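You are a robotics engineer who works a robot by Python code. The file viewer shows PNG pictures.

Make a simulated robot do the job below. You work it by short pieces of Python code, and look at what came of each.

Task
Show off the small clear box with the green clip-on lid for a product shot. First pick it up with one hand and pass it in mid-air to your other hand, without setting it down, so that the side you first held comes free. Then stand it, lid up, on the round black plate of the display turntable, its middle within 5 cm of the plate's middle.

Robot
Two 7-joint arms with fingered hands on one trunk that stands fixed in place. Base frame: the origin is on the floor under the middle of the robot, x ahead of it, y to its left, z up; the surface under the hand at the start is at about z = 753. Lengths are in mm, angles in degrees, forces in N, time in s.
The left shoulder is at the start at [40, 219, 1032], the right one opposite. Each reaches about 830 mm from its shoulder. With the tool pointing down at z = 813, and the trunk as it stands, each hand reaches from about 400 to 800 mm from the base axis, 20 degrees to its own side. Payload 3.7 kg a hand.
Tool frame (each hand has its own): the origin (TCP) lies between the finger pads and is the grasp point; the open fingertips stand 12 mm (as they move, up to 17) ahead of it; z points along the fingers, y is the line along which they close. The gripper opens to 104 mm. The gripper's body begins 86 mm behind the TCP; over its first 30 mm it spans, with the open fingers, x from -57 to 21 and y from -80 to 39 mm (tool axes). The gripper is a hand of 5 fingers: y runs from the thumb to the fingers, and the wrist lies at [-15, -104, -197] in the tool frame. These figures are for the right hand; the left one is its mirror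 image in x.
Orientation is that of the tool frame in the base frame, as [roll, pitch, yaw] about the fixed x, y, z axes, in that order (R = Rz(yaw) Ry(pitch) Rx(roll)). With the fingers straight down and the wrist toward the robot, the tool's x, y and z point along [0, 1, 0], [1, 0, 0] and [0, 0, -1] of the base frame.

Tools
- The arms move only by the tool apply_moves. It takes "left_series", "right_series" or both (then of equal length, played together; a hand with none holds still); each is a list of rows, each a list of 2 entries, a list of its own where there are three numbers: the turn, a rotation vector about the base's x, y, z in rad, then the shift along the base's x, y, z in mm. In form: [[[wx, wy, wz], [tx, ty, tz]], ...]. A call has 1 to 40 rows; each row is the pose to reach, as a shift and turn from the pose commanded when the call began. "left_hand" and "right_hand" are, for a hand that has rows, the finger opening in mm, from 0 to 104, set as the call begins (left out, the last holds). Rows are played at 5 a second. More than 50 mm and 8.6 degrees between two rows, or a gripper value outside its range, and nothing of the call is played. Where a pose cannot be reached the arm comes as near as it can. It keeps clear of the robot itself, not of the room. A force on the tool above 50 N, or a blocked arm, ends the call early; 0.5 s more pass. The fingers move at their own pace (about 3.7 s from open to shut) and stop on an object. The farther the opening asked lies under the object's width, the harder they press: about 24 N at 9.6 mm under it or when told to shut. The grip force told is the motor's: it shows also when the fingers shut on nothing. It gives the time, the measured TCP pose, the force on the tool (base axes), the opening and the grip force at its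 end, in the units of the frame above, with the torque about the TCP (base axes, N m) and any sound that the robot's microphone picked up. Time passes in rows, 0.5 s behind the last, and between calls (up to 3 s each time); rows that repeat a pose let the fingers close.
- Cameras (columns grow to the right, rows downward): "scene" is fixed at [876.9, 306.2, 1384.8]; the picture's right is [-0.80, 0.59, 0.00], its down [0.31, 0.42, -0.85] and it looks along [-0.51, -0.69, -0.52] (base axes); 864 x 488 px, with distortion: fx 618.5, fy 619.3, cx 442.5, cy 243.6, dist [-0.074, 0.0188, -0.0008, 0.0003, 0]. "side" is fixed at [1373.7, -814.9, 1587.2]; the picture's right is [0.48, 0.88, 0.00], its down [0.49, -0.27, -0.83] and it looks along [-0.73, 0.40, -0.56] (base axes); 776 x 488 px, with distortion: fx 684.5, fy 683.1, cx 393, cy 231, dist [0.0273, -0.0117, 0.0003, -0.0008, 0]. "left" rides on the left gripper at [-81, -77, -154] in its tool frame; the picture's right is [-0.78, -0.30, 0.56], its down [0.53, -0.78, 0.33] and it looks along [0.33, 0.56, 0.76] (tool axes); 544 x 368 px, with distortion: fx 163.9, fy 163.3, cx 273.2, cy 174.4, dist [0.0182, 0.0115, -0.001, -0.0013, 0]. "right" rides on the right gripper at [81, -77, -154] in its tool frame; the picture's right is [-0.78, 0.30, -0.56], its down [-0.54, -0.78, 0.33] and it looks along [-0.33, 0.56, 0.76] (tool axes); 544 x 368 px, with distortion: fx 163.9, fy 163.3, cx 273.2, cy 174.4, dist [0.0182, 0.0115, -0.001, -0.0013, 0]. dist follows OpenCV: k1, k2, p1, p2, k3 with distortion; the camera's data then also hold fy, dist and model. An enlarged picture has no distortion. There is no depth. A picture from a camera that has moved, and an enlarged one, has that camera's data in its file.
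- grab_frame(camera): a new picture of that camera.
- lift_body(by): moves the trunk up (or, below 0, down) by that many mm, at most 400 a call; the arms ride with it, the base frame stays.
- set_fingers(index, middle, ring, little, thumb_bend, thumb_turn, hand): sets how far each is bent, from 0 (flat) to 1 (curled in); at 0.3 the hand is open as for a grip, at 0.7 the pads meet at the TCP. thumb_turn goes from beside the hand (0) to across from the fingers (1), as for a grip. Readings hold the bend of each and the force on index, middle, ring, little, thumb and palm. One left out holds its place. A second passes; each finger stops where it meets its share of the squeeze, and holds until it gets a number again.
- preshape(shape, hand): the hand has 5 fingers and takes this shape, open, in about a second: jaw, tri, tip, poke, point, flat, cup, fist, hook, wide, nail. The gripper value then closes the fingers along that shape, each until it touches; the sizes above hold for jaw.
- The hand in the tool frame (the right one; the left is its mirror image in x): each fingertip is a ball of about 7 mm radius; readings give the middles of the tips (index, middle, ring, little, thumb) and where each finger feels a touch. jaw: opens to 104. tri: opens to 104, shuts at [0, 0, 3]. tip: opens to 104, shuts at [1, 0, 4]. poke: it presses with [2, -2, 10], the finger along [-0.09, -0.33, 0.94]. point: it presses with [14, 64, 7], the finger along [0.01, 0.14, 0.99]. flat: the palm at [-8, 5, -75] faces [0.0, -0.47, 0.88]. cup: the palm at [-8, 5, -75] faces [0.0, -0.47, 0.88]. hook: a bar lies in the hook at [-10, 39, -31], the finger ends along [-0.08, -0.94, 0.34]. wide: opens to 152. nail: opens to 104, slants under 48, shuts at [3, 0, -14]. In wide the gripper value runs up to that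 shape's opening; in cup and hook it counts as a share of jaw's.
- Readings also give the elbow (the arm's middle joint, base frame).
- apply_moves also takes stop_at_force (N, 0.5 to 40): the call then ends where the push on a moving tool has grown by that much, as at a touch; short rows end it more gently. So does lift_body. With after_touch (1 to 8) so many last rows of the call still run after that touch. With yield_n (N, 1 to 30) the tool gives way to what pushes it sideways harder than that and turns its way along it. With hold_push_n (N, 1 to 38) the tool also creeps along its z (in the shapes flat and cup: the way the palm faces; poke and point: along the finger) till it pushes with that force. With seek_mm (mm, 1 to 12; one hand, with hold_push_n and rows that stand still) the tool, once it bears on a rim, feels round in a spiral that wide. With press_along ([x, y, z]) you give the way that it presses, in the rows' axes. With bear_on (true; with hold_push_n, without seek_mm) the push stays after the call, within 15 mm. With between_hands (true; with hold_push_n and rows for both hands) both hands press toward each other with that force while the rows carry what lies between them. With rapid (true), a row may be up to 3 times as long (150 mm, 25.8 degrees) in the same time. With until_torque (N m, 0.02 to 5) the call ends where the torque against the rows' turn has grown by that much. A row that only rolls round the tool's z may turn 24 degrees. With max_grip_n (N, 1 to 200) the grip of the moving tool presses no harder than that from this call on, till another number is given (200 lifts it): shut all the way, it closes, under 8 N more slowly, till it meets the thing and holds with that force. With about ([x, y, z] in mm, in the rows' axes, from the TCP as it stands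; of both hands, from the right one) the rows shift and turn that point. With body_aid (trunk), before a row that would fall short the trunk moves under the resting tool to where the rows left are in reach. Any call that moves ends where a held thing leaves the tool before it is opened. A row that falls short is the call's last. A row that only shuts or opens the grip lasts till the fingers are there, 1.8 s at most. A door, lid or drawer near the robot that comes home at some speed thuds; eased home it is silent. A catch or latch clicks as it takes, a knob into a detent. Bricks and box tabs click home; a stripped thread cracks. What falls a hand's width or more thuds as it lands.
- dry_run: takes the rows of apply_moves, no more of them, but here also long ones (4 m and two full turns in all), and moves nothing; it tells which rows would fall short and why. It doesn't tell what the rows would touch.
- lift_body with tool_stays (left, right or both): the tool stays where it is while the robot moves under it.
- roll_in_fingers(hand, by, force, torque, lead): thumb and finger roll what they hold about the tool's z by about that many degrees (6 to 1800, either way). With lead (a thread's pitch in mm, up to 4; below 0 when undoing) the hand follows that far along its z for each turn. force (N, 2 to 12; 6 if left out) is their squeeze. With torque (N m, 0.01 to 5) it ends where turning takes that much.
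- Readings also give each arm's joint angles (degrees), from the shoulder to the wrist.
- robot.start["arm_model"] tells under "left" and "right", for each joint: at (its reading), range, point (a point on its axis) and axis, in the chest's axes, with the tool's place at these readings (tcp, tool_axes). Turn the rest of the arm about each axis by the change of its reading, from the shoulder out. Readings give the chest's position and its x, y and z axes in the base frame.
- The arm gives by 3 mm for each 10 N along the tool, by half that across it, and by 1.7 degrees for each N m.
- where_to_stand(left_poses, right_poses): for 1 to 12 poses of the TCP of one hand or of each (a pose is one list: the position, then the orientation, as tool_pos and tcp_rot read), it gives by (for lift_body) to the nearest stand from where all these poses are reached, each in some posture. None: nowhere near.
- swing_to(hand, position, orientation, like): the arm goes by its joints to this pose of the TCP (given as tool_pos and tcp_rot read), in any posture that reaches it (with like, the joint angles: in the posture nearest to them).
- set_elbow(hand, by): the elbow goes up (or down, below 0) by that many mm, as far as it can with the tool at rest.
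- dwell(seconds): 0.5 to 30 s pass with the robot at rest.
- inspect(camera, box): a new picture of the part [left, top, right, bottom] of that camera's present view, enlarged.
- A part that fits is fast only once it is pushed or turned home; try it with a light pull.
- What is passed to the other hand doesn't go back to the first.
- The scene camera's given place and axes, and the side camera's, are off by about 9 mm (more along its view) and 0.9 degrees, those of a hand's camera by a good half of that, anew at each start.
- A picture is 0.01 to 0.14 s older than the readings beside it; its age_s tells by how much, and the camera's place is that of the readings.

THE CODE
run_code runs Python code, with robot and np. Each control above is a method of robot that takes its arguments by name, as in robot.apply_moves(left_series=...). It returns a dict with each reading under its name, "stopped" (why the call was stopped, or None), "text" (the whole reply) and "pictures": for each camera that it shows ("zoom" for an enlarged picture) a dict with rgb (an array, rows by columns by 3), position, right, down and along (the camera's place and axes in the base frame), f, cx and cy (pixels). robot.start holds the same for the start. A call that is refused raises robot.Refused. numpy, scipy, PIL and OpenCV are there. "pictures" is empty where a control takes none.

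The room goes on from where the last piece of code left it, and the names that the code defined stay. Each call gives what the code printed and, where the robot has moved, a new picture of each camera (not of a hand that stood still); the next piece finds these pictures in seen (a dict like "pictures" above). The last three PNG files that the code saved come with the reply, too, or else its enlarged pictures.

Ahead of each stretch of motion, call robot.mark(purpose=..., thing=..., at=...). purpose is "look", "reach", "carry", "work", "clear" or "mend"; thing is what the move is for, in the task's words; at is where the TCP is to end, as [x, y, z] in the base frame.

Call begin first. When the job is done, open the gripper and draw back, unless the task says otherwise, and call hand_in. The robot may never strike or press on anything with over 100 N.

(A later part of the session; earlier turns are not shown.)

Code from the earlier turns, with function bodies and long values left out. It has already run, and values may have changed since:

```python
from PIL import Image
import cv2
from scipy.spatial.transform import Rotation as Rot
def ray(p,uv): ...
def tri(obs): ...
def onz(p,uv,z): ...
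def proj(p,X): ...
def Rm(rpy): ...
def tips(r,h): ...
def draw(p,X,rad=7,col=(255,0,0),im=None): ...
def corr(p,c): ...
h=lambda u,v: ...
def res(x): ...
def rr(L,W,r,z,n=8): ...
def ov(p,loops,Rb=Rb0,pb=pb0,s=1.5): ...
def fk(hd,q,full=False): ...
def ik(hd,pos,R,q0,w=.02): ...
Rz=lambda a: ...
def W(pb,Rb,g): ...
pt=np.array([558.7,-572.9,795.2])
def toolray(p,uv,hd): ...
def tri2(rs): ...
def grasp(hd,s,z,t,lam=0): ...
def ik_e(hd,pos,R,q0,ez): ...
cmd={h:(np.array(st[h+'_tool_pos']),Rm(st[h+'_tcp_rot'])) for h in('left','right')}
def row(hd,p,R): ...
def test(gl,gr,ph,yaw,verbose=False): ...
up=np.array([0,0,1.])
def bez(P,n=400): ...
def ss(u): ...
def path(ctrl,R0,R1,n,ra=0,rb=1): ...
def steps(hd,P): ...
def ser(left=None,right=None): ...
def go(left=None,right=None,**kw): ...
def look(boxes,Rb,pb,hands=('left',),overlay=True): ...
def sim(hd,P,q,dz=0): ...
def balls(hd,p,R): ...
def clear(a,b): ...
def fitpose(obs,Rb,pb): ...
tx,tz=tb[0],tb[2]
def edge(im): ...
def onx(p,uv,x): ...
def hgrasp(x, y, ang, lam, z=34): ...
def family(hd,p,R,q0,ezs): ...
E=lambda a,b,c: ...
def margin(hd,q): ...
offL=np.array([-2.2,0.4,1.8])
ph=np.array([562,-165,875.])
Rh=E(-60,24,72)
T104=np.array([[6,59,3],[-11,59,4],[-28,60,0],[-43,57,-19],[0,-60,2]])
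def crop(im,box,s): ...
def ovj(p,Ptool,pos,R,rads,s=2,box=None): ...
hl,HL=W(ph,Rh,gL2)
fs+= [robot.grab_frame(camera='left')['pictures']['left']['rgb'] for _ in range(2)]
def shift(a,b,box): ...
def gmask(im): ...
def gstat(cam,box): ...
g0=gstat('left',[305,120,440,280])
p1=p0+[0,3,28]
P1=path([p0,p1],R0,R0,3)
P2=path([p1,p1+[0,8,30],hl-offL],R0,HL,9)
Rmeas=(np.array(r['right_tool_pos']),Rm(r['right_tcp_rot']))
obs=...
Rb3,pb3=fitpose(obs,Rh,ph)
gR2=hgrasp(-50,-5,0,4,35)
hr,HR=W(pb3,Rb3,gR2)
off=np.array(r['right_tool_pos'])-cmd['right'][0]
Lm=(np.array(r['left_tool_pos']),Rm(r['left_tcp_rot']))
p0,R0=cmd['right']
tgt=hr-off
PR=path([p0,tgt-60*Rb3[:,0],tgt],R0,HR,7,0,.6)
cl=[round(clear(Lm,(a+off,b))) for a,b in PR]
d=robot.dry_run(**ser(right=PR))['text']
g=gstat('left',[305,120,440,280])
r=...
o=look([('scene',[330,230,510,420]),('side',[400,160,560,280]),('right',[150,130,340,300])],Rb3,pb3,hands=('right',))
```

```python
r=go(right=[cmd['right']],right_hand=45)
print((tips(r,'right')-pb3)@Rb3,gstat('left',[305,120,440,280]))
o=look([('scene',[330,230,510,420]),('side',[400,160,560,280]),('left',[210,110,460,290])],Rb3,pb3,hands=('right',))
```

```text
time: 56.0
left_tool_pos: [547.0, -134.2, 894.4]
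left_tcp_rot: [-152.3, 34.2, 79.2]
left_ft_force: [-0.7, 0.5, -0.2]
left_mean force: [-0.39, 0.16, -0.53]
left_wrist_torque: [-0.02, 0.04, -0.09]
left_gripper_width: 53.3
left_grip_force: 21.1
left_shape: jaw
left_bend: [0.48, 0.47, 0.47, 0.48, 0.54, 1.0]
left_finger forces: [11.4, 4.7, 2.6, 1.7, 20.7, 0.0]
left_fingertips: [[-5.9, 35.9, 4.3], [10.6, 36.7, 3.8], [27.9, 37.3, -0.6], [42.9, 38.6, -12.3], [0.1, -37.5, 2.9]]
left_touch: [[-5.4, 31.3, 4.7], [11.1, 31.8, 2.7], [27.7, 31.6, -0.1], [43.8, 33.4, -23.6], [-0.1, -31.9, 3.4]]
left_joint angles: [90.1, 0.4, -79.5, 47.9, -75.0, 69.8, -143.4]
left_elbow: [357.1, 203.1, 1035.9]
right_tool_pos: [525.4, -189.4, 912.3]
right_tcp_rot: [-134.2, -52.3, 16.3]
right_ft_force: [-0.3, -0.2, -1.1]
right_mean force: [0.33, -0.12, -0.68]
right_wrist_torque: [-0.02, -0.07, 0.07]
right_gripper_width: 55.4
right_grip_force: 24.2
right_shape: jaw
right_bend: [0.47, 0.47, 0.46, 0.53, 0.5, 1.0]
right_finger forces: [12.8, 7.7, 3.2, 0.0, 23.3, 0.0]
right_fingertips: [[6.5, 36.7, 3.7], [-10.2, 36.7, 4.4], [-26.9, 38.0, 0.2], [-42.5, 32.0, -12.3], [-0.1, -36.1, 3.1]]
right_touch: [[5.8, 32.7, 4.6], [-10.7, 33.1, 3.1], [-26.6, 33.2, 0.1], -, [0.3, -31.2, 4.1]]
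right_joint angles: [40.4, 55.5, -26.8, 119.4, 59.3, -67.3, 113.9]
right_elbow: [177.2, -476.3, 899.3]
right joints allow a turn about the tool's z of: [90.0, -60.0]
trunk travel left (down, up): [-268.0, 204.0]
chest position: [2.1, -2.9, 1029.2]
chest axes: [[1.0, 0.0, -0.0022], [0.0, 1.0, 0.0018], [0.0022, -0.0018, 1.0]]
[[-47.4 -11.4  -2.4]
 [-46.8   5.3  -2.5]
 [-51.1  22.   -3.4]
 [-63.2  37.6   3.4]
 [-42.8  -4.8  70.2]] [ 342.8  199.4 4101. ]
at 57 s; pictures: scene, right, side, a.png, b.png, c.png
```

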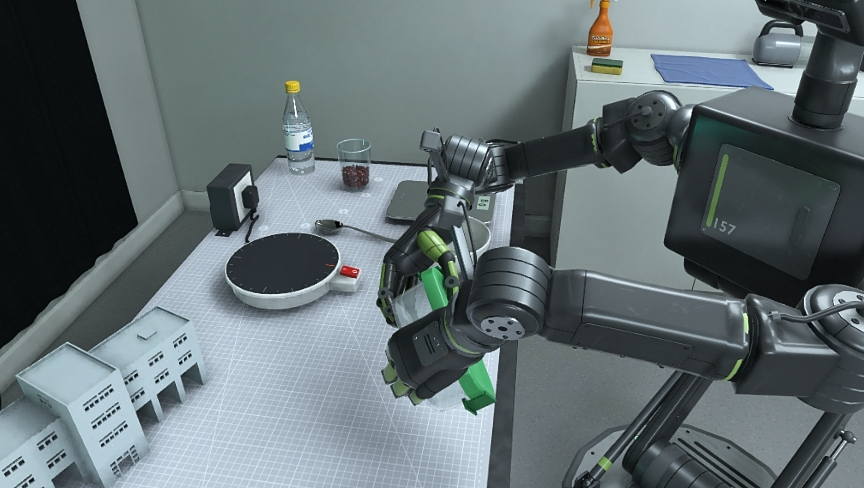

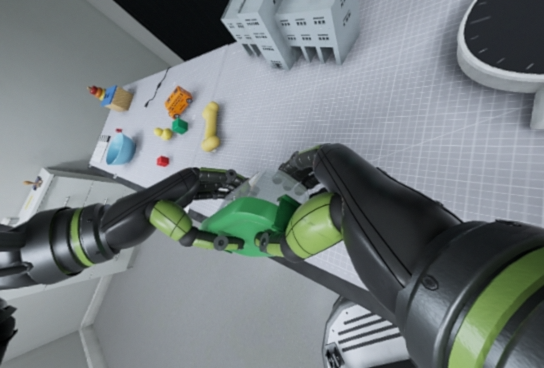

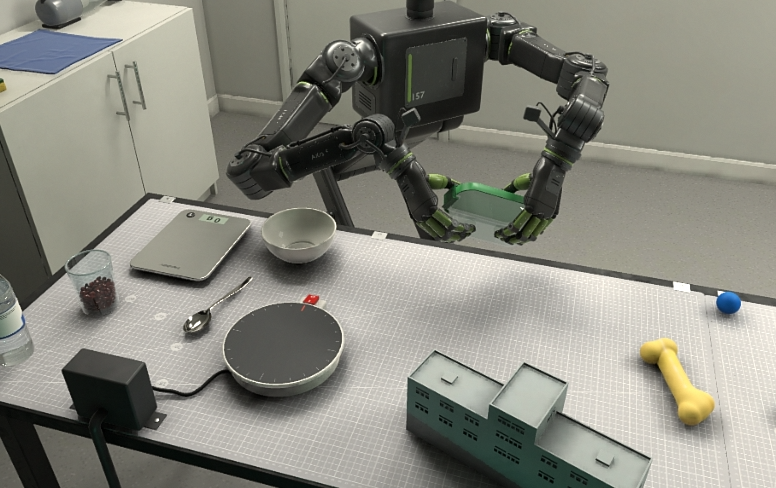

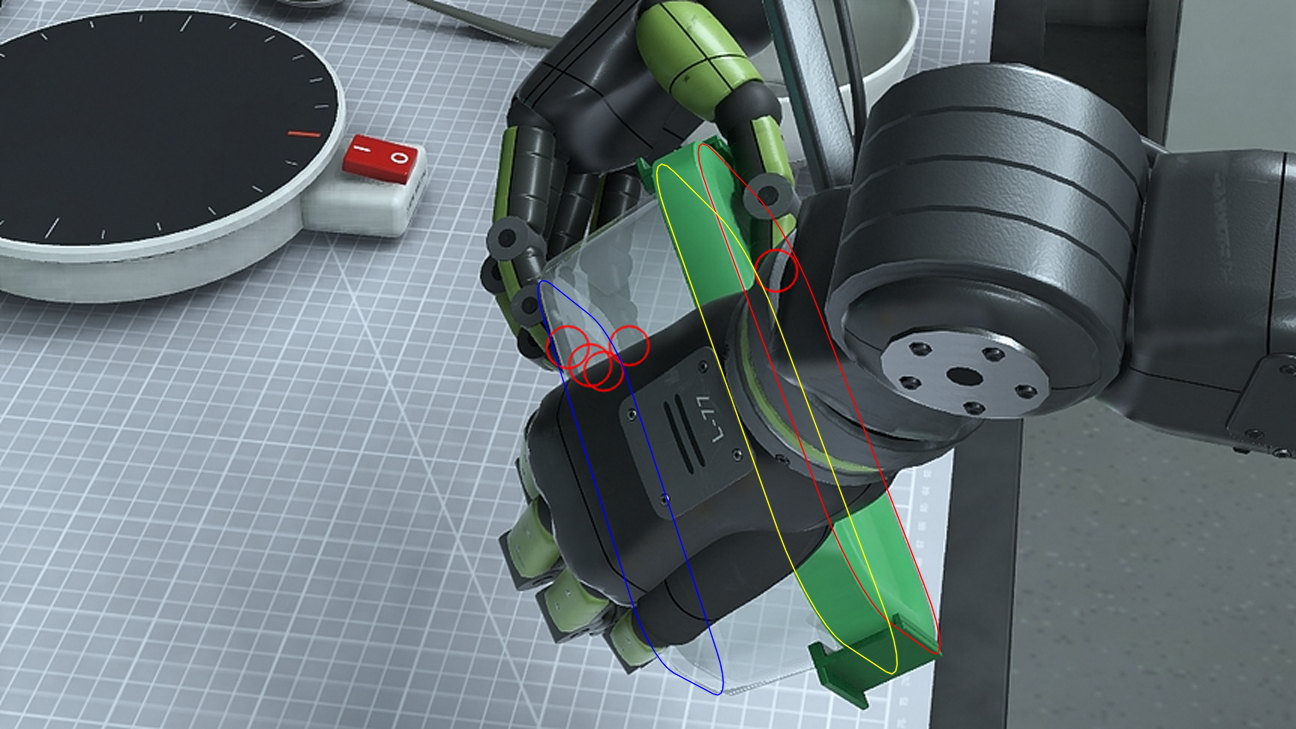

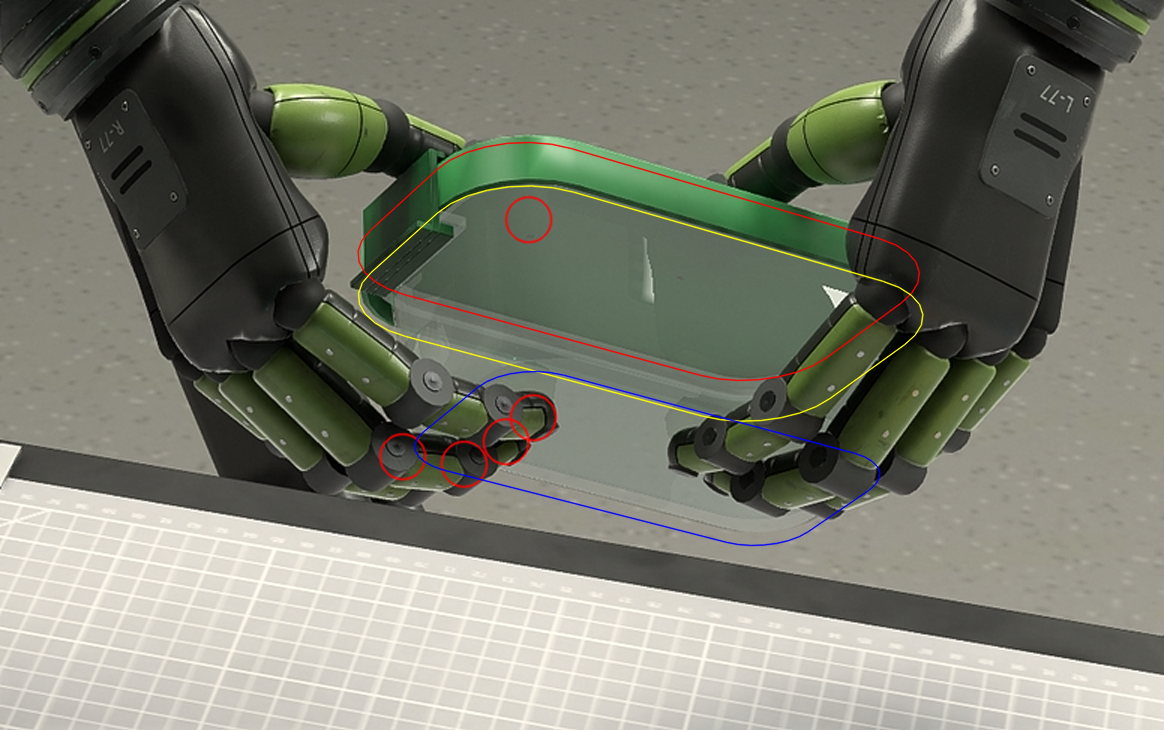

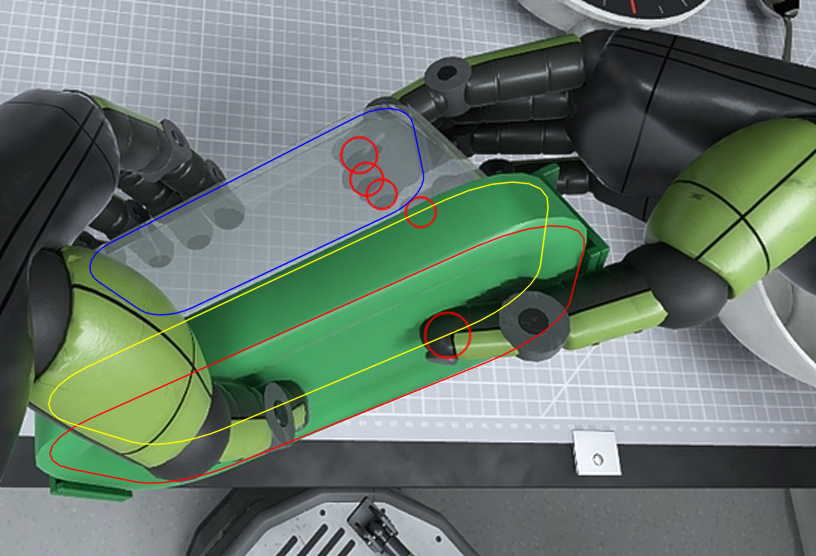

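```python
Rmeas=(np.array(r['right_tool_pos']),Rm(r['right_tcp_rot']));qR=np.array(r['right_joint angles'])
gRm=(Rb3.T@(Rmeas[0]-pb3),Rb3.T@Rmeas[1]);print(gRm[0])
bowl=np.array([[298.6+80*np.cos(a),-435.7+80*np.sin(a),822] for a in np.linspace(0,2*np.pi,40)])
def bowlclear(s):
    X=np.array([s[2]*(1-u)+s[3]*u for u in np.linspace(0,1,10)]);return np.linalg.norm(X[:,None]-bowl[None],axis=2).min()
for yw in(8,11,14):
    Re=Rz(yw);pe=pt+Re@[-64,0,-1]
    pp,RP=W(pe,Re,gRm);p0,R0=cmd['right']
    PRc=path([p0,p0+[10,-90,40],pp+[20,20,140],pp+28*up],R0,RP,22,0,.9)
    s=sim('right',PRc,qR);print(yw,steps('right',PRc),[round(bowlclear(a)) for a in s])
    for a in s[3::3]: print('   ',a[0],round(a[1],1),a[2],a[3])
    g2=hgrasp(-92,-3,0,18,66);g3=hgrasp(-92+68,-3,0,18,66)
    tail=[(pp,RP),W(pe,Re,g2),W(pe,Re,g3),(W(pe,Re,g2)[0]+[-10,0,90],W(pe,Re,g2)[1])]
    for a in sim('right',tail,s[-1][0]): print('  t',a[0],round(a[1],1),a[2],a[3])
    print(robot.dry_run(**ser(right=PRc+tail))['text'])
```

```text
[-48.5  -4.9  34.5]
8 (np.float64(30.440598800964782), np.float64(7.2732355815375636)) [95, 99, 104, 113, 124, 136, 151, 160, 160, 157, 156, 155, 156, 157, 158, 158, 158, 156, 153, 149, 146, 145]
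    [ 35.1  60.3 -20.7 119.   63.  -64.3 120.2] 0.0 [ 149.9 -490.8  908.4] [ 365.  -336.2 1034.7]
    [ 22.2  69.   -7.9 118.4  69.6 -59.1 131.7] 0.0 [ 103.1 -513.9  931.1] [ 344.4 -387.1 1039.8]
    [  1.4  67.1  18.6 115.5  74.4 -63.2 140.5] 0.0 [  62.5 -513.4  914.1] [ 318.2 -447.8 1042.6]
    [ -5.5  61.3  34.  109.3  76.3 -71.3 148.1] 0.0 [  43.5 -502.5  888.1] [ 294.1 -510.1 1040.8]
    [ -8.2  58.4  41.5 101.1  76.9 -75.5 153.1] 0.0 [  33.6 -496.   876. ] [ 275.5 -565.7 1026.8]
    [-10.   55.5  44.1  95.1  76.5 -75.5 153. ] 0.0 [  25.7 -488.1  863.2] [ 263.2 -598.7  995.6]
    [-10.9  53.6  44.2  93.5  76.2 -74.2 150.2] 0.0 [  21.3 -482.3  854.6] [ 258.7 -605.8  975.1]
  t [-11.4  51.   42.7  92.2  75.3 -71.7 147.5] 0.0 [  17.9 -474.   843.3] [ 258.7 -605.8  947.1]
  t [-16.4  59.2  49.7  96.   75.1 -88.  155.8] 0.0 [  11.1 -499.1  884.4] [ 248.8 -604.4 1020.5]
  t [ -1.8  66.8  28.   88.2  76.  -80.1 160. ] 0.0 [  54.8 -514.   914.2] [ 316.2 -594.9 1020.5]
  t [  -5.    65.2   52.6   95.4   76.4 -102.4  159.8] 0.0 [  42.6 -513.4  912.1] [ 238.9 -604.4 1110.5]
every row is in reach
right fingertips at the last pose, as now bent (base frame): [[388.0, -604.0, 916.0], [385.0, -587.0, 915.0], [379.0, -571.0, 916.0], [367.0, -557.0, 925.0], [408.0, -595.0, 985.0]]
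11 (np.float64(30.791237155685078), np.float64(7.111024188297235)) [95, 99, 105, 113, 125, 137, 152, 162, 162, 160, 159, 159, 159, 161, 162, 163, 162, 161, 158, 155, 152, 151]
    [ 35.3  60.4 -20.8 118.7  63.5 -64.3 119.6] 0.0 [ 150.1 -491.   909. ] [ 365.8 -337.3 1035.3]
    [ 22.7  69.2  -8.2 117.6  71.2 -59.1 130. ] 0.0 [ 103.5 -514.4  932.8] [ 346.6 -390.5 1041.1]
    [  1.7  67.8  18.4 113.9  77.  -63.1 137.7] 0.0 [  63.2 -514.9  918. ] [ 321.3 -454.8 1044.2]
    [ -5.2  62.4  33.8 106.8  79.3 -71.4 144.3] 0.0 [  44.9 -505.   893.1] [ 297.3 -520.8 1042. ]
    [ -7.8  59.9  41.1  97.7  80.4 -75.7 148.6] 0.0 [  35.7 -499.7  882.7] [ 278.3 -579.4 1027.5]
    [ -9.4  57.3  43.4  91.1  80.2 -75.8 148. ] 0.0 [  28.9 -493.   871.1] [ 265.4 -614.1  995.8]
    [-10.2  55.4  43.6  89.3  79.9 -74.7 145.2] 0.0 [  25.1 -487.7  862.6] [ 260.9 -621.4  975.1]
  t [-10.6  52.9  42.   88.1  79.1 -72.4 142.4] 0.0 [  22.3 -480.   851.2] [ 260.9 -621.4  947.1]
  t [-16.   60.9  49.1  91.8  77.7 -87.9 150.7] 0.0 [  14.5 -503.3  892. ] [ 250.9 -620.6 1020.5]
  t [ -0.6  67.9  26.7  84.9  78.9 -80.1 155. ] 0.0 [  57.5 -516.1  920.1] [ 317.7 -607.6 1020.5]
  t [  -4.1   66.5   51.7   91.2   77.8 -102.4  154.8] 0.0 [  45.2 -515.9  918.5] [ 240.9 -620.6 1110.5]
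every row is in reach
right fingertips at the last pose, as now bent (base frame): [[390.0, -612.0, 916.0], [386.0, -596.0, 915.0], [379.0, -580.0, 916.0], [367.0, -567.0, 925.0], [410.0, -602.0, 985.0]]
14 (np.float64(31.1349196804909), np.float64(6.951556999384142)) [95, 99, 105, 113, 125, 138, 153, 164, 165, 162, 161, 162, 163, 165, 166, 168, 168, 166, 164, 161, 158, 157]
    [ 35.4  60.4 -20.8 118.4  64.1 -64.4 119.1] 0.0 [ 150.4 -491.1  909.6] [ 366.7 -338.3 1036. ]
    [ 23.3  69.4  -8.5 116.8  72.7 -59.3 128.3] 0.0 [ 104.2 -514.7  934.2] [ 348.8 -393.9 1042.4]
    [  2.3  68.6  17.9 112.2  79.5 -63.2 134.8] 0.0 [  64.2 -516.3  922. ] [ 324.7 -461.6 1045.7]
    [ -4.6  63.5  33.2 104.2  82.3 -71.6 140.6] 0.0 [  46.8 -507.6  898.6] [ 301.1 -531.4 1043.3]
    [ -7.1  61.4  40.2  94.2  83.7 -76.  144.1] 0.0 [  38.7 -503.5  890.1] [ 281.8 -592.9 1028.2]
    [ -8.5  59.2  42.3  86.9  83.8 -76.4 143. ] 0.0 [  33.1 -498.1  879.8] [ 268.4 -629.4  996. ]
    [ -9.2  57.4  42.3  85.   83.5 -75.4 140.1] 0.0 [  29.8 -493.3  871.5] [ 263.8 -637.   975.1]
  t [ -9.5  55.   40.8  83.7  82.8 -73.2 137.3] 0.0 [  27.6 -486.2  860. ] [ 263.8 -637.   947.1]
  t [-15.2  62.8  48.   87.4  80.2 -87.9 145.5] 0.0 [  19.1 -507.6  900.4] [ 253.8 -636.6 1020.5]
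  t [  1.5  68.9  24.6  81.4  81.3 -80.5 149.9] 0.0 [  61.8 -517.7  925.2] [ 319.8 -620.2 1020.5]
  t [  -2.3   67.8   50.1   86.7   79.1 -102.6  149.6] 0.0 [  49.4 -518.3  925.2] [ 243.8 -636.6 1110.5]
every row is in reach
right fingertips at the last pose, as now bent (base frame): [[392.0, -620.0, 916.0], [388.0, -604.0, 915.0], [380.0, -588.0, 916.0], [367.0, -576.0, 925.0], [411.0, -609.0, 985.0]]
at 60 s; pictures: scene, side
```

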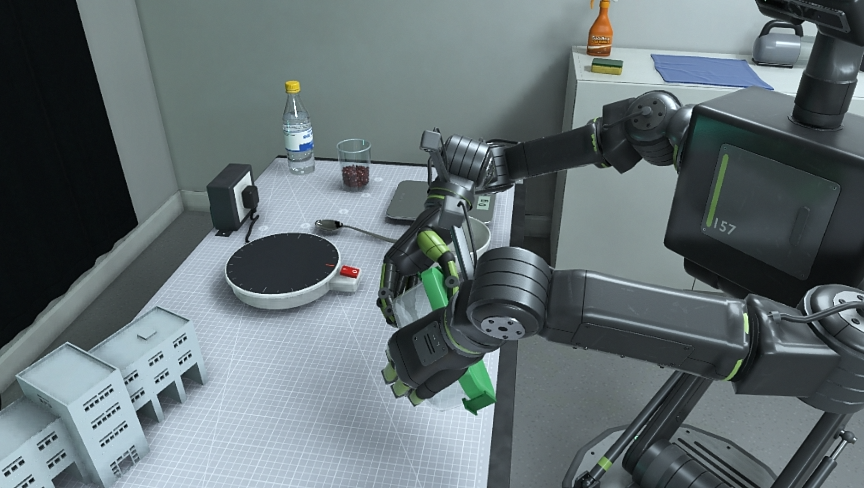

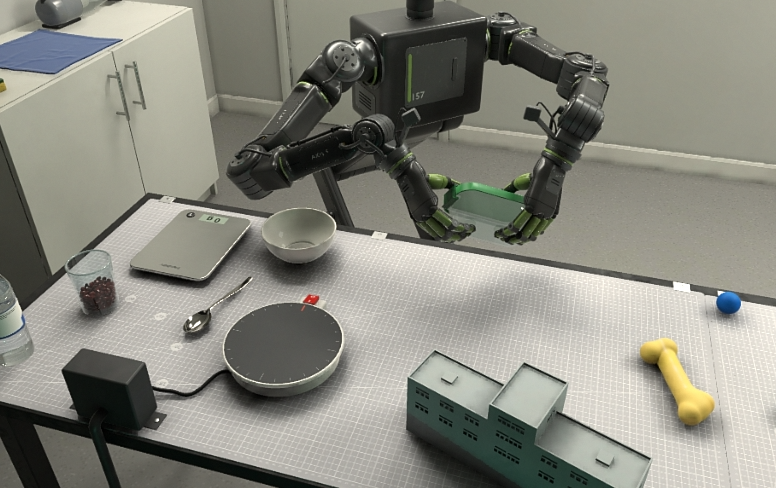

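```python
yw=8;Re=Rz(yw);pe=pt+Re@[-64,0,-1];pp,RP=W(pe,Re,gRm)
p0,R0=cmd['left'];restL=np.array([545,10,1010.])
PL=path([p0,p0+Rb3@[50,-65,0],p0+Rb3@[85,-110,0],restL],R0,R0,12)
p0,R0=cmd['right'];PRc=[cmd['right']]*6+path([p0,p0+[10,-90,40],pp+[20,20,140],pp+30*up],R0,RP,22,0,.9)
PL+=[PL[-1]]*(len(PRc)-len(PL))
for a,b in PL[:9]: print(((a+offL+(T104*[-1,1,1])@b.T-pb3)@Rb3)[[1,4]].ravel())
d=robot.dry_run(**ser(PL,PRc))['text'];print(d)
if d.startswith('every row'):
    gb=[228,150,330,232];gr0=gstat('right',gb)
    robot.mark(purpose='clear',thing='small clear box with the green clip-on lid',at=[float(v) for v in restL])
    r=go(left=[cmd['left']],left_hand=104);gr1=gstat('right',gb);print(gr0,gr1)
    if not r['stopped'] and max(r['left_finger forces'])<0.6 and r['right_finger forces'][4]>12 and np.linalg.norm((gr1-gr0)[:2])<4:
        robot.mark(purpose='carry',thing='small clear box with the green clip-on lid',at=[float(v) for v in pp])
        r=go(PL,PRc);print(gstat('right',gb))
o=look([('scene',[240,160,440,320]),('side',[190,240,370,380]),('right',[170,140,350,290])],Re,pe,overlay=False)
Image.fromarray(cv2.resize(o['right']['rgb'],None,fx=2,fy=2,interpolation=cv2.INTER_CUBIC)).save('c.png')
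```

```text
[ 24.3 -16.  -22.9  13.2  -7.6  95.8]
[ 31.6 -25.5 -22.9  20.5 -17.1  95.9]
[ 42.7 -39.9 -22.5  31.6 -31.5  96.2]
[ 56.5 -58.  -20.9  45.4 -49.5  97.8]
[ 71.8 -78.1 -15.8  60.7 -69.7 102.9]
[ 86.2 -97.7  -3.4  75.1 -89.3 115.3]
[  96.2 -112.2   17.3   85.1 -103.8  136. ]
[ 101.2 -120.5   41.2   90.1 -112.1  159.9]
[ 103.  -124.7   63.5   92.  -116.3  182.2]
every row is in reach
left fingertips at the last pose, as now bent (base frame): [[572.0, -12.0, 996.0], [576.0, 1.0, 986.0], [580.0, 16.0, 980.0], [590.0, 33.0, 980.0], [513.0, 24.0, 1022.0]]
right fingertips at the last pose, as now bent (base frame): [[450.0, -598.0, 824.0], [447.0, -582.0, 823.0], [441.0, -566.0, 822.0], [427.0, -552.0, 829.0], [453.0, -592.0, 896.0]]
time: 64.2
left_tool_pos: [547.2, -134.3, 894.5]
left_tcp_rot: [-152.3, 34.2, 79.4]
left_ft_force: [-0.5, 0.3, -0.4]
left_mean force: [-0.3, -0.01, -0.17]
left_wrist_torque: [0.03, -0.02, 0.03]
left_gripper_width: 96.6
left_grip_force: 0.1
left_shape: jaw
left_bend: [0.31, 0.3, 0.3, 0.32, 0.35, 0.97]
left_finger forces: [0.1, 0.1, 0.1, 0.1, 0.0, 0.0]
left_fingertips: [[-6.1, 55.5, 4.2], [11.4, 58.7, 4.0], [27.7, 60.5, 0.8], [41.8, 56.1, -17.9], [-0.6, -59.2, 2.0]]
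left_joint angles: [90.1, 0.4, -79.6, 48.0, -75.1, 69.7, -143.2]
left_elbow: [357.1, 203.1, 1035.9]
right_tool_pos: [525.8, -190.3, 912.6]
right_tcp_rot: [-133.9, -52.2, 16.0]
right_ft_force: [0.1, -0.2, -0.7]
right_mean force: [0.36, -0.23, -1.14]
right_wrist_torque: [-0.06, 0.02, 0.01]
right_gripper_width: 54.5
right_grip_force: 23.9
right_shape: jaw
right_bend: [0.47, 0.47, 0.47, 0.53, 0.53, 1.0]
right_finger forces: [12.4, 7.2, 3.7, 0.0, 23.0, 0.0]
right_fingertips: [[6.2, 36.8, 3.7], [-10.2, 36.7, 4.4], [-28.3, 38.7, 0.3], [-42.5, 32.0, -12.3], [-0.1, -36.1, 3.1]]
right_touch: [[6.0, 32.3, 3.5], [-11.1, 33.4, 2.7], [-27.9, 33.3, 0.3], -, [0.0, -32.3, 2.6]]
right_joint angles: [40.3, 55.5, -26.8, 119.6, 59.2, -67.3, 114.0]
right_elbow: [177.2, -476.3, 899.3]
left joints allow a turn about the tool's z of: [20.0, -40.0]
trunk travel left (down, up): [-268.0, 204.0]
chest position: [2.1, -2.9, 1029.2]
chest axes: [[1.0, 0.0, -0.0022], [0.0, 1.0, 0.0018], [0.0022, -0.0018, 1.0]]
[ 259.3  214.5 2051. ] [ 258.8  214.6 2001. ]
time: 70.2
left_tool_pos: [545.0, 10.1, 1009.8]
left_tcp_rot: [-152.5, 34.1, 79.4]
left_ft_force: [0.3, 0.3, 0.6]
left_wrist_torque: [0.01, -0.01, -0.02]
left_gripper_width: 96.7
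left_grip_force: 0.2
left_shape: jaw
left_bend: [0.31, 0.3, 0.3, 0.31, 0.35, 0.97]
left_finger forces: [0.0, 0.0, 0.0, 0.1, 0.1, 0.0]
left_fingertips: [[-6.3, 57.7, 2.4], [11.4, 58.7, 4.0], [27.7, 60.5, 0.8], [42.2, 55.4, -18.5], [-0.6, -59.2, 2.0]]
left_joint angles: [99.0, 18.9, -73.3, 57.2, -69.2, 84.9, -145.3]
left_elbow: [341.8, 303.4, 1082.2]
right_tool_pos: [448.1, -591.1, 859.9]
right_tcp_rot: [-94.3, 0.1, -81.6]
right_ft_force: [0.3, 0.2, -1.9]
right_wrist_torque: [0.01, 0.02, 0.02]
right_gripper_width: 54.0
right_grip_force: 23.2
right_shape: jaw
right_bend: [0.47, 0.47, 0.47, 0.53, 0.53, 1.0]
right_finger forces: [13.3, 7.1, 3.5, 0.0, 23.0, 0.1]
right_fingertips: [[4.8, 36.6, 4.3], [-10.2, 36.7, 4.4], [-28.3, 38.7, 0.3], [-42.5, 32.0, -12.3], [-0.1, -36.1, 3.1]]
right_touch: [[5.4, 32.5, 4.1], [-11.5, 31.9, 3.3], [-28.0, 32.9, -0.4], -, [-0.2, -32.3, 2.8]]
right_joint angles: [-14.7, 56.1, 44.5, 94.6, 78.6, -71.6, 152.2]
right_elbow: [12.5, -490.3, 867.5]
left joints allow a turn about the tool's z of: [20.0, -60.0]
right joints allow a turn about the tool's z of: [80.0, -360.0]
trunk travel left (down, up): [-268.0, 204.0]
chest position: [1.6, -2.3, 1029.2]
chest axes: [[1.0, 0.0, -0.0013], [0.0, 1.0, 0.002], [0.0013, -0.002, 1.0]]
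[ 255.8  214.6 1717. ]
at 71 s; pictures: scene, right, left, side, a.png, b.png, c.png
```

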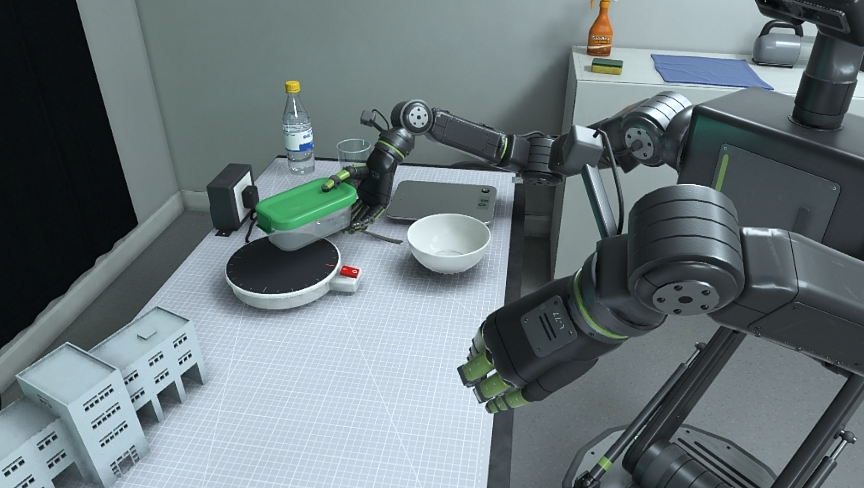

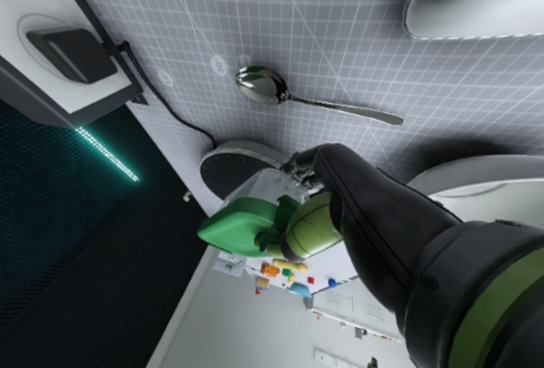

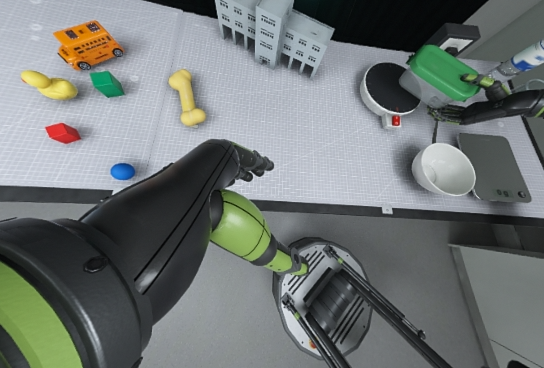

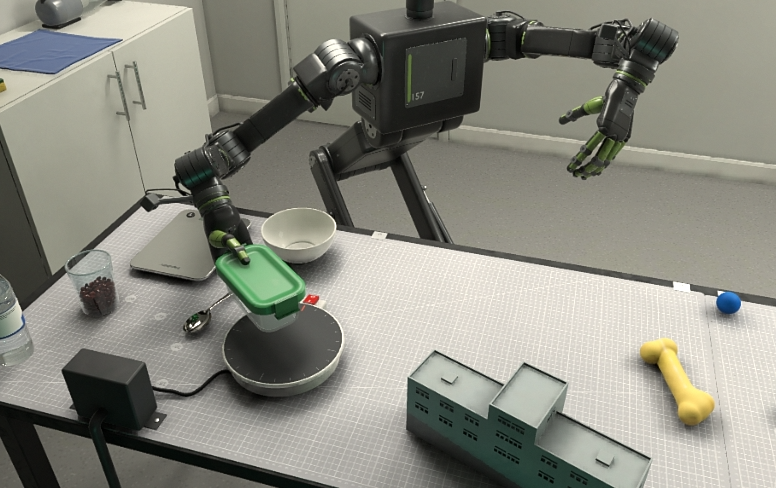

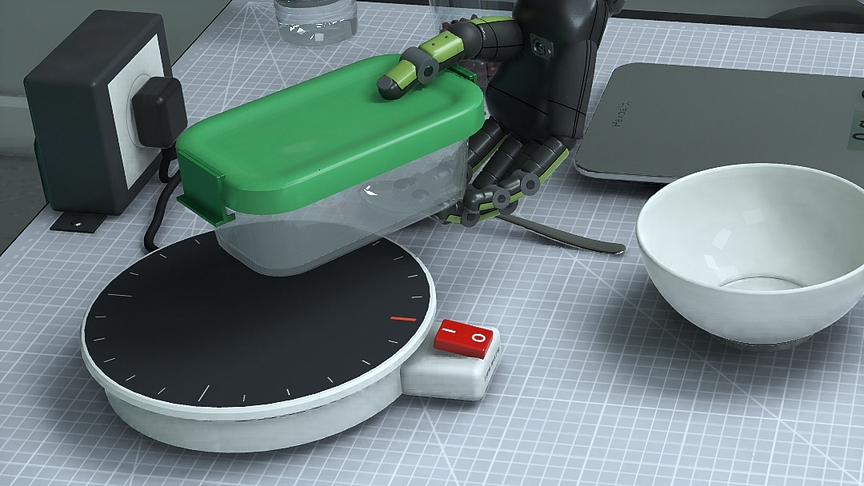

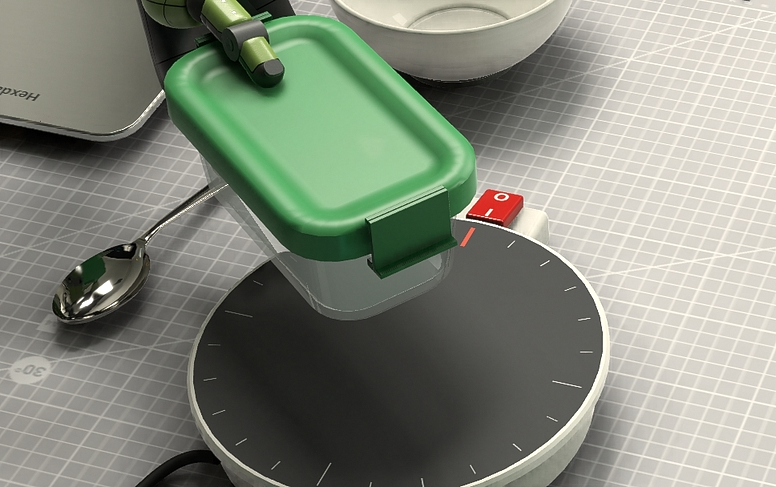

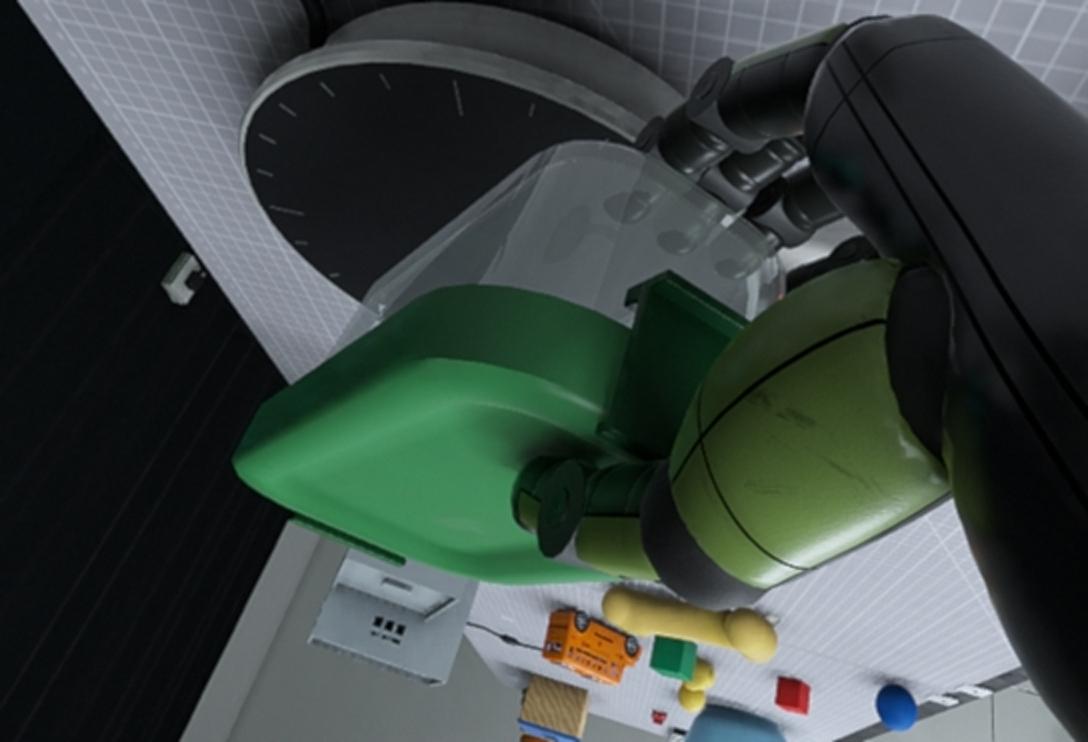

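```python
obs=[(o['scene'],(177,150),(87.2,-19.8,71.5)),(o['scene'],(217,179),(87.2,19.8,71.5)),(o['scene'],(177,200),(tx,-19.8,tz)),(o['scene'],(215,226),(tx,19.8,tz)),(o['scene'],(477,73),(-87.2,19.8,71.5)),
(o['side'],(371,224),(87.2,-19.8,71.5)),(o['side'],(447,191),(87.2,19.8,71.5)),(o['side'],(383,279),(tx,-19.8,tz)),(o['side'],(458,245),(tx,19.8,tz)),(o['side'],(195,38),(-87.2,-19.8,71.5)),(o['side'],(268,11),(-87.2,19.8,71.5))]
Rb4,pb4=fitpose(obs,Re,pe+30*up);eu=Rot.from_matrix(Rb4).as_euler('xyz',degrees=True);print(pb4,eu,pe)
T=tips(r,'right');print((T-pb4)@Rb4,T,np.linalg.norm((T-pt)[:,:2],axis=1))
print('off',np.array(r['right_tool_pos'])-cmd['right'][0],np.degrees(Rot.from_matrix(Rm(r['right_tcp_rot'])@cmd['right'][1].T).as_rotvec()))
circ=(np.array([[99*np.cos(a),99*np.sin(a),0] for a in np.linspace(0,2*np.pi,60)])+pt-pb4)@Rb4
lo=[rr(168,98,29,68),rr(168,98,29,53),rr(138,68,18,1.5),circ]
for k,fn in(('scene','a'),('side','b'),('right','c')):
    q=dict(o[k]);q['rgb']=draw(q,T);Image.fromarray(ov(q,lo,Rb4,pb4)).save(fn+'.png')
```

```text
res [ 0.2  0.5  0.  -1.  -0.3  0.2  0.3  0.7 -0.7  0.4 -0.3 -0.4  0.5 -0.6
 -0.7  0.2 -0.   0.2  0.  -0.2  0.1 -0.2]
[ 496.4 -581.9  827.8] [-0.8  0.2  8.3] [ 495.3 -581.8  794.2]
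[[-47.6  -6.8  -5. ]
 [-47.5   8.2  -4.9]
 [-51.8  26.3  -6.3]
 [-63.9  40.4   1.5]
 [-43.6  -3.   67.7]] [[ 450.3 -595.6  823.1]
 [ 448.2 -580.7  823. ]
 [ 441.4 -563.4  821.3]
 [ 427.4 -551.1  829. ]
 [ 453.8 -590.2  895.7]] [110.7 110.8 117.7 133.1 106.3]
off [0.1 2.3 1.2] [0.  0.2 0.2]
at 71 s; pictures: a.png, b.png, c.png
```

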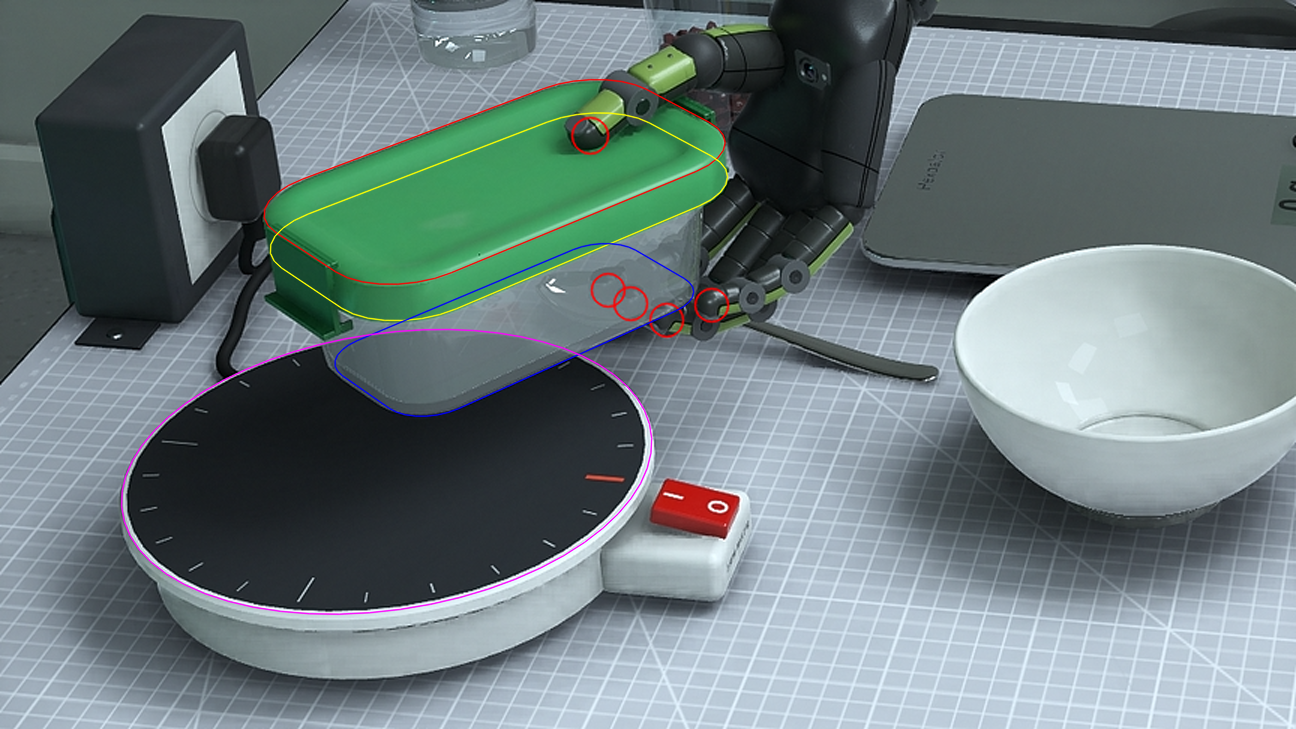

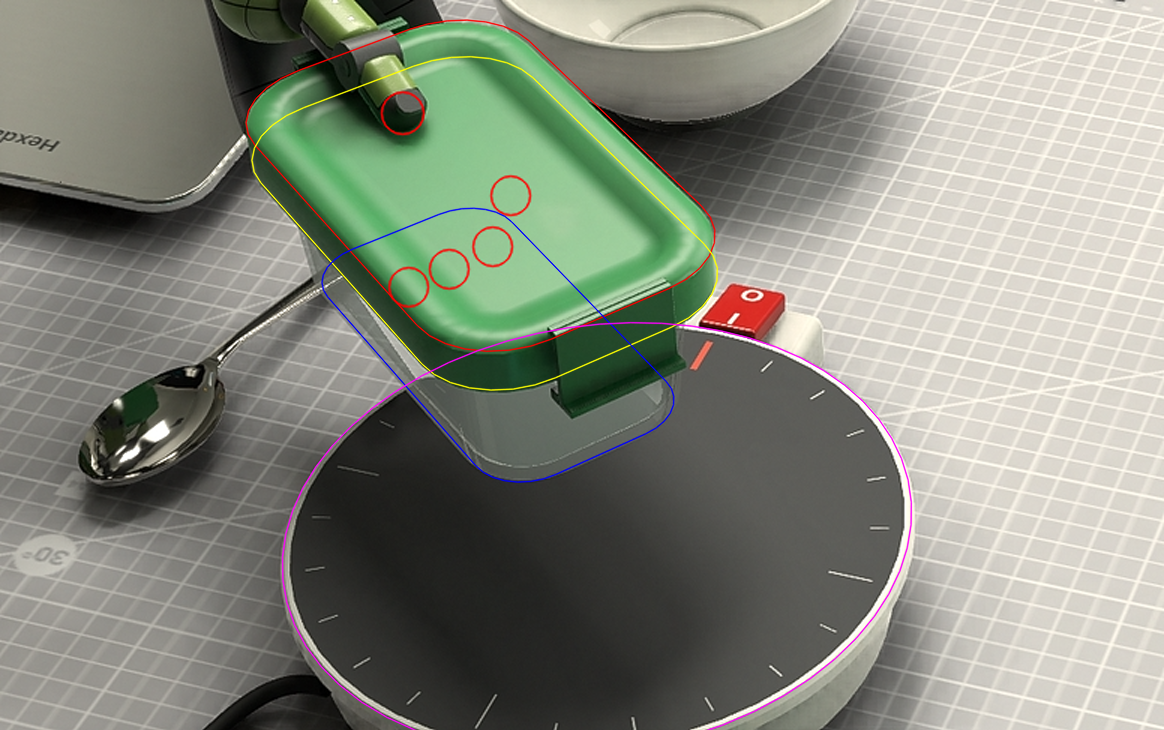

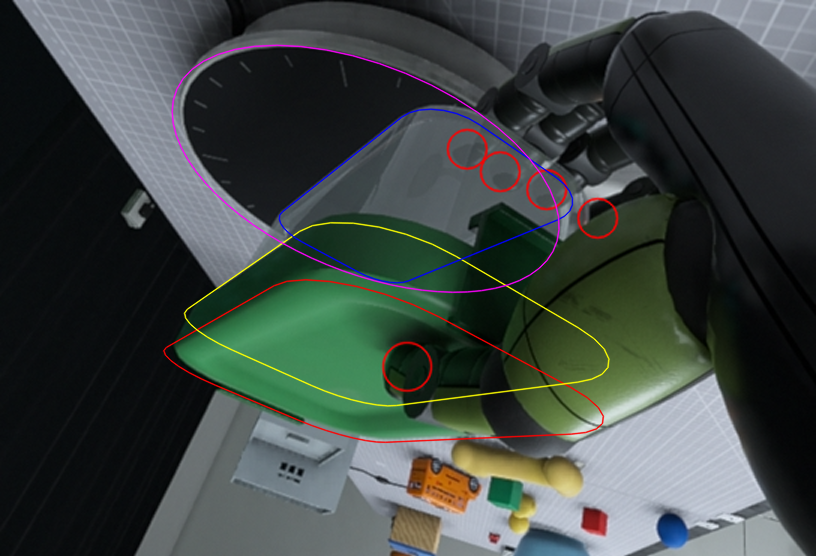

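```python
p0,R0=cmd['right'];ax_=Re[:,0]
R1=Rot.from_rotvec(ax_*np.radians(.7)).as_matrix()@R0
PR=[(p0-ax_*min(3,dz/4)-dz*up,R1 if dz>5 else R0) for dz in(4,9,14,19,24,28,31,33,34.2,35.2)]
robot.mark(purpose='carry',thing='small clear box with the green clip-on lid',at=[float(v) for v in PR[-1][0]])
r=go(right=PR,stop_at_force=3)
pb5=pb4+np.array(r['right_tool_pos'])-[448.1,-591.1,859.9];print(pb5,tips(r,'right'))
o=look([('scene',[240,175,420,315]),('side',[190,250,370,390]),('left',[385,45,500,140])],Re,pb5,overlay=False)
Image.fromarray(cv2.resize(o['left']['rgb'],None,fx=2,fy=2,interpolation=cv2.INTER_CUBIC)).save('c.png')
```

```text
time: 73.0
left_tool_pos: [544.9, 10.1, 1009.8]
left_tcp_rot: [-152.5, 34.1, 79.4]
left_ft_force: [0.1, 0.6, -0.4]
left_wrist_torque: [0.0, 0.02, -0.01]
left_gripper_width: 96.7
left_grip_force: 0.1
left_shape: jaw
left_bend: [0.31, 0.3, 0.3, 0.31, 0.35, 0.97]
left_finger forces: [0.1, 0.1, 0.1, 0.0, 0.0, 0.0]
left_fingertips: [[-6.3, 57.7, 2.4], [11.4, 58.7, 4.0], [27.7, 60.5, 0.8], [42.2, 55.4, -18.5], [-0.6, -59.2, 2.0]]
left_joint angles: [99.0, 18.9, -73.3, 57.1, -69.2, 84.9, -145.3]
left_elbow: [341.8, 303.4, 1082.2]
right_tool_pos: [443.3, -592.6, 825.8]
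right_tcp_rot: [-94.4, 0.8, -81.7]
right_ft_force: [0.5, -0.1, 0.6]
right_wrist_torque: [0.03, -0.01, -0.05]
right_gripper_width: 54.0
right_grip_force: 22.7
right_shape: jaw
right_bend: [0.48, 0.47, 0.47, 0.53, 0.53, 1.0]
right_finger forces: [13.2, 7.1, 3.5, 0.0, 23.8, 0.0]
right_fingertips: [[6.1, 36.6, 4.8], [-10.2, 36.7, 4.4], [-28.3, 38.7, 0.3], [-42.5, 32.0, -12.3], [0.2, -36.8, 2.5]]
right_touch: [[6.2, 32.3, 4.0], [-11.6, 32.3, 3.9], [-28.1, 33.3, -0.3], -, [0.4, -31.8, 2.8]]
right_joint angles: [-15.2, 52.7, 43.2, 93.1, 78.0, -69.5, 148.9]
right_elbow: [6.0, -480.3, 849.8]
right joints allow a turn about the tool's z of: [90.0, -360.0]
trunk travel left (down, up): [-268.0, 204.0]
chest position: [1.5, -2.2, 1029.2]
chest axes: [[1.0, 0.0, -0.0012], [0.0, 1.0, 0.0019], [0.0012, -0.0019, 1.0]]
[ 491.6 -583.4  793.7] [[ 446.1 -597.8  788.9]
 [ 443.3 -581.8  789. ]
 [ 436.5 -564.5  787.6]
 [ 422.5 -552.2  795.4]
 [ 448.7 -592.5  862.3]]
at 74 s; pictures: scene, right, side, a.png, b.png, c.png
```

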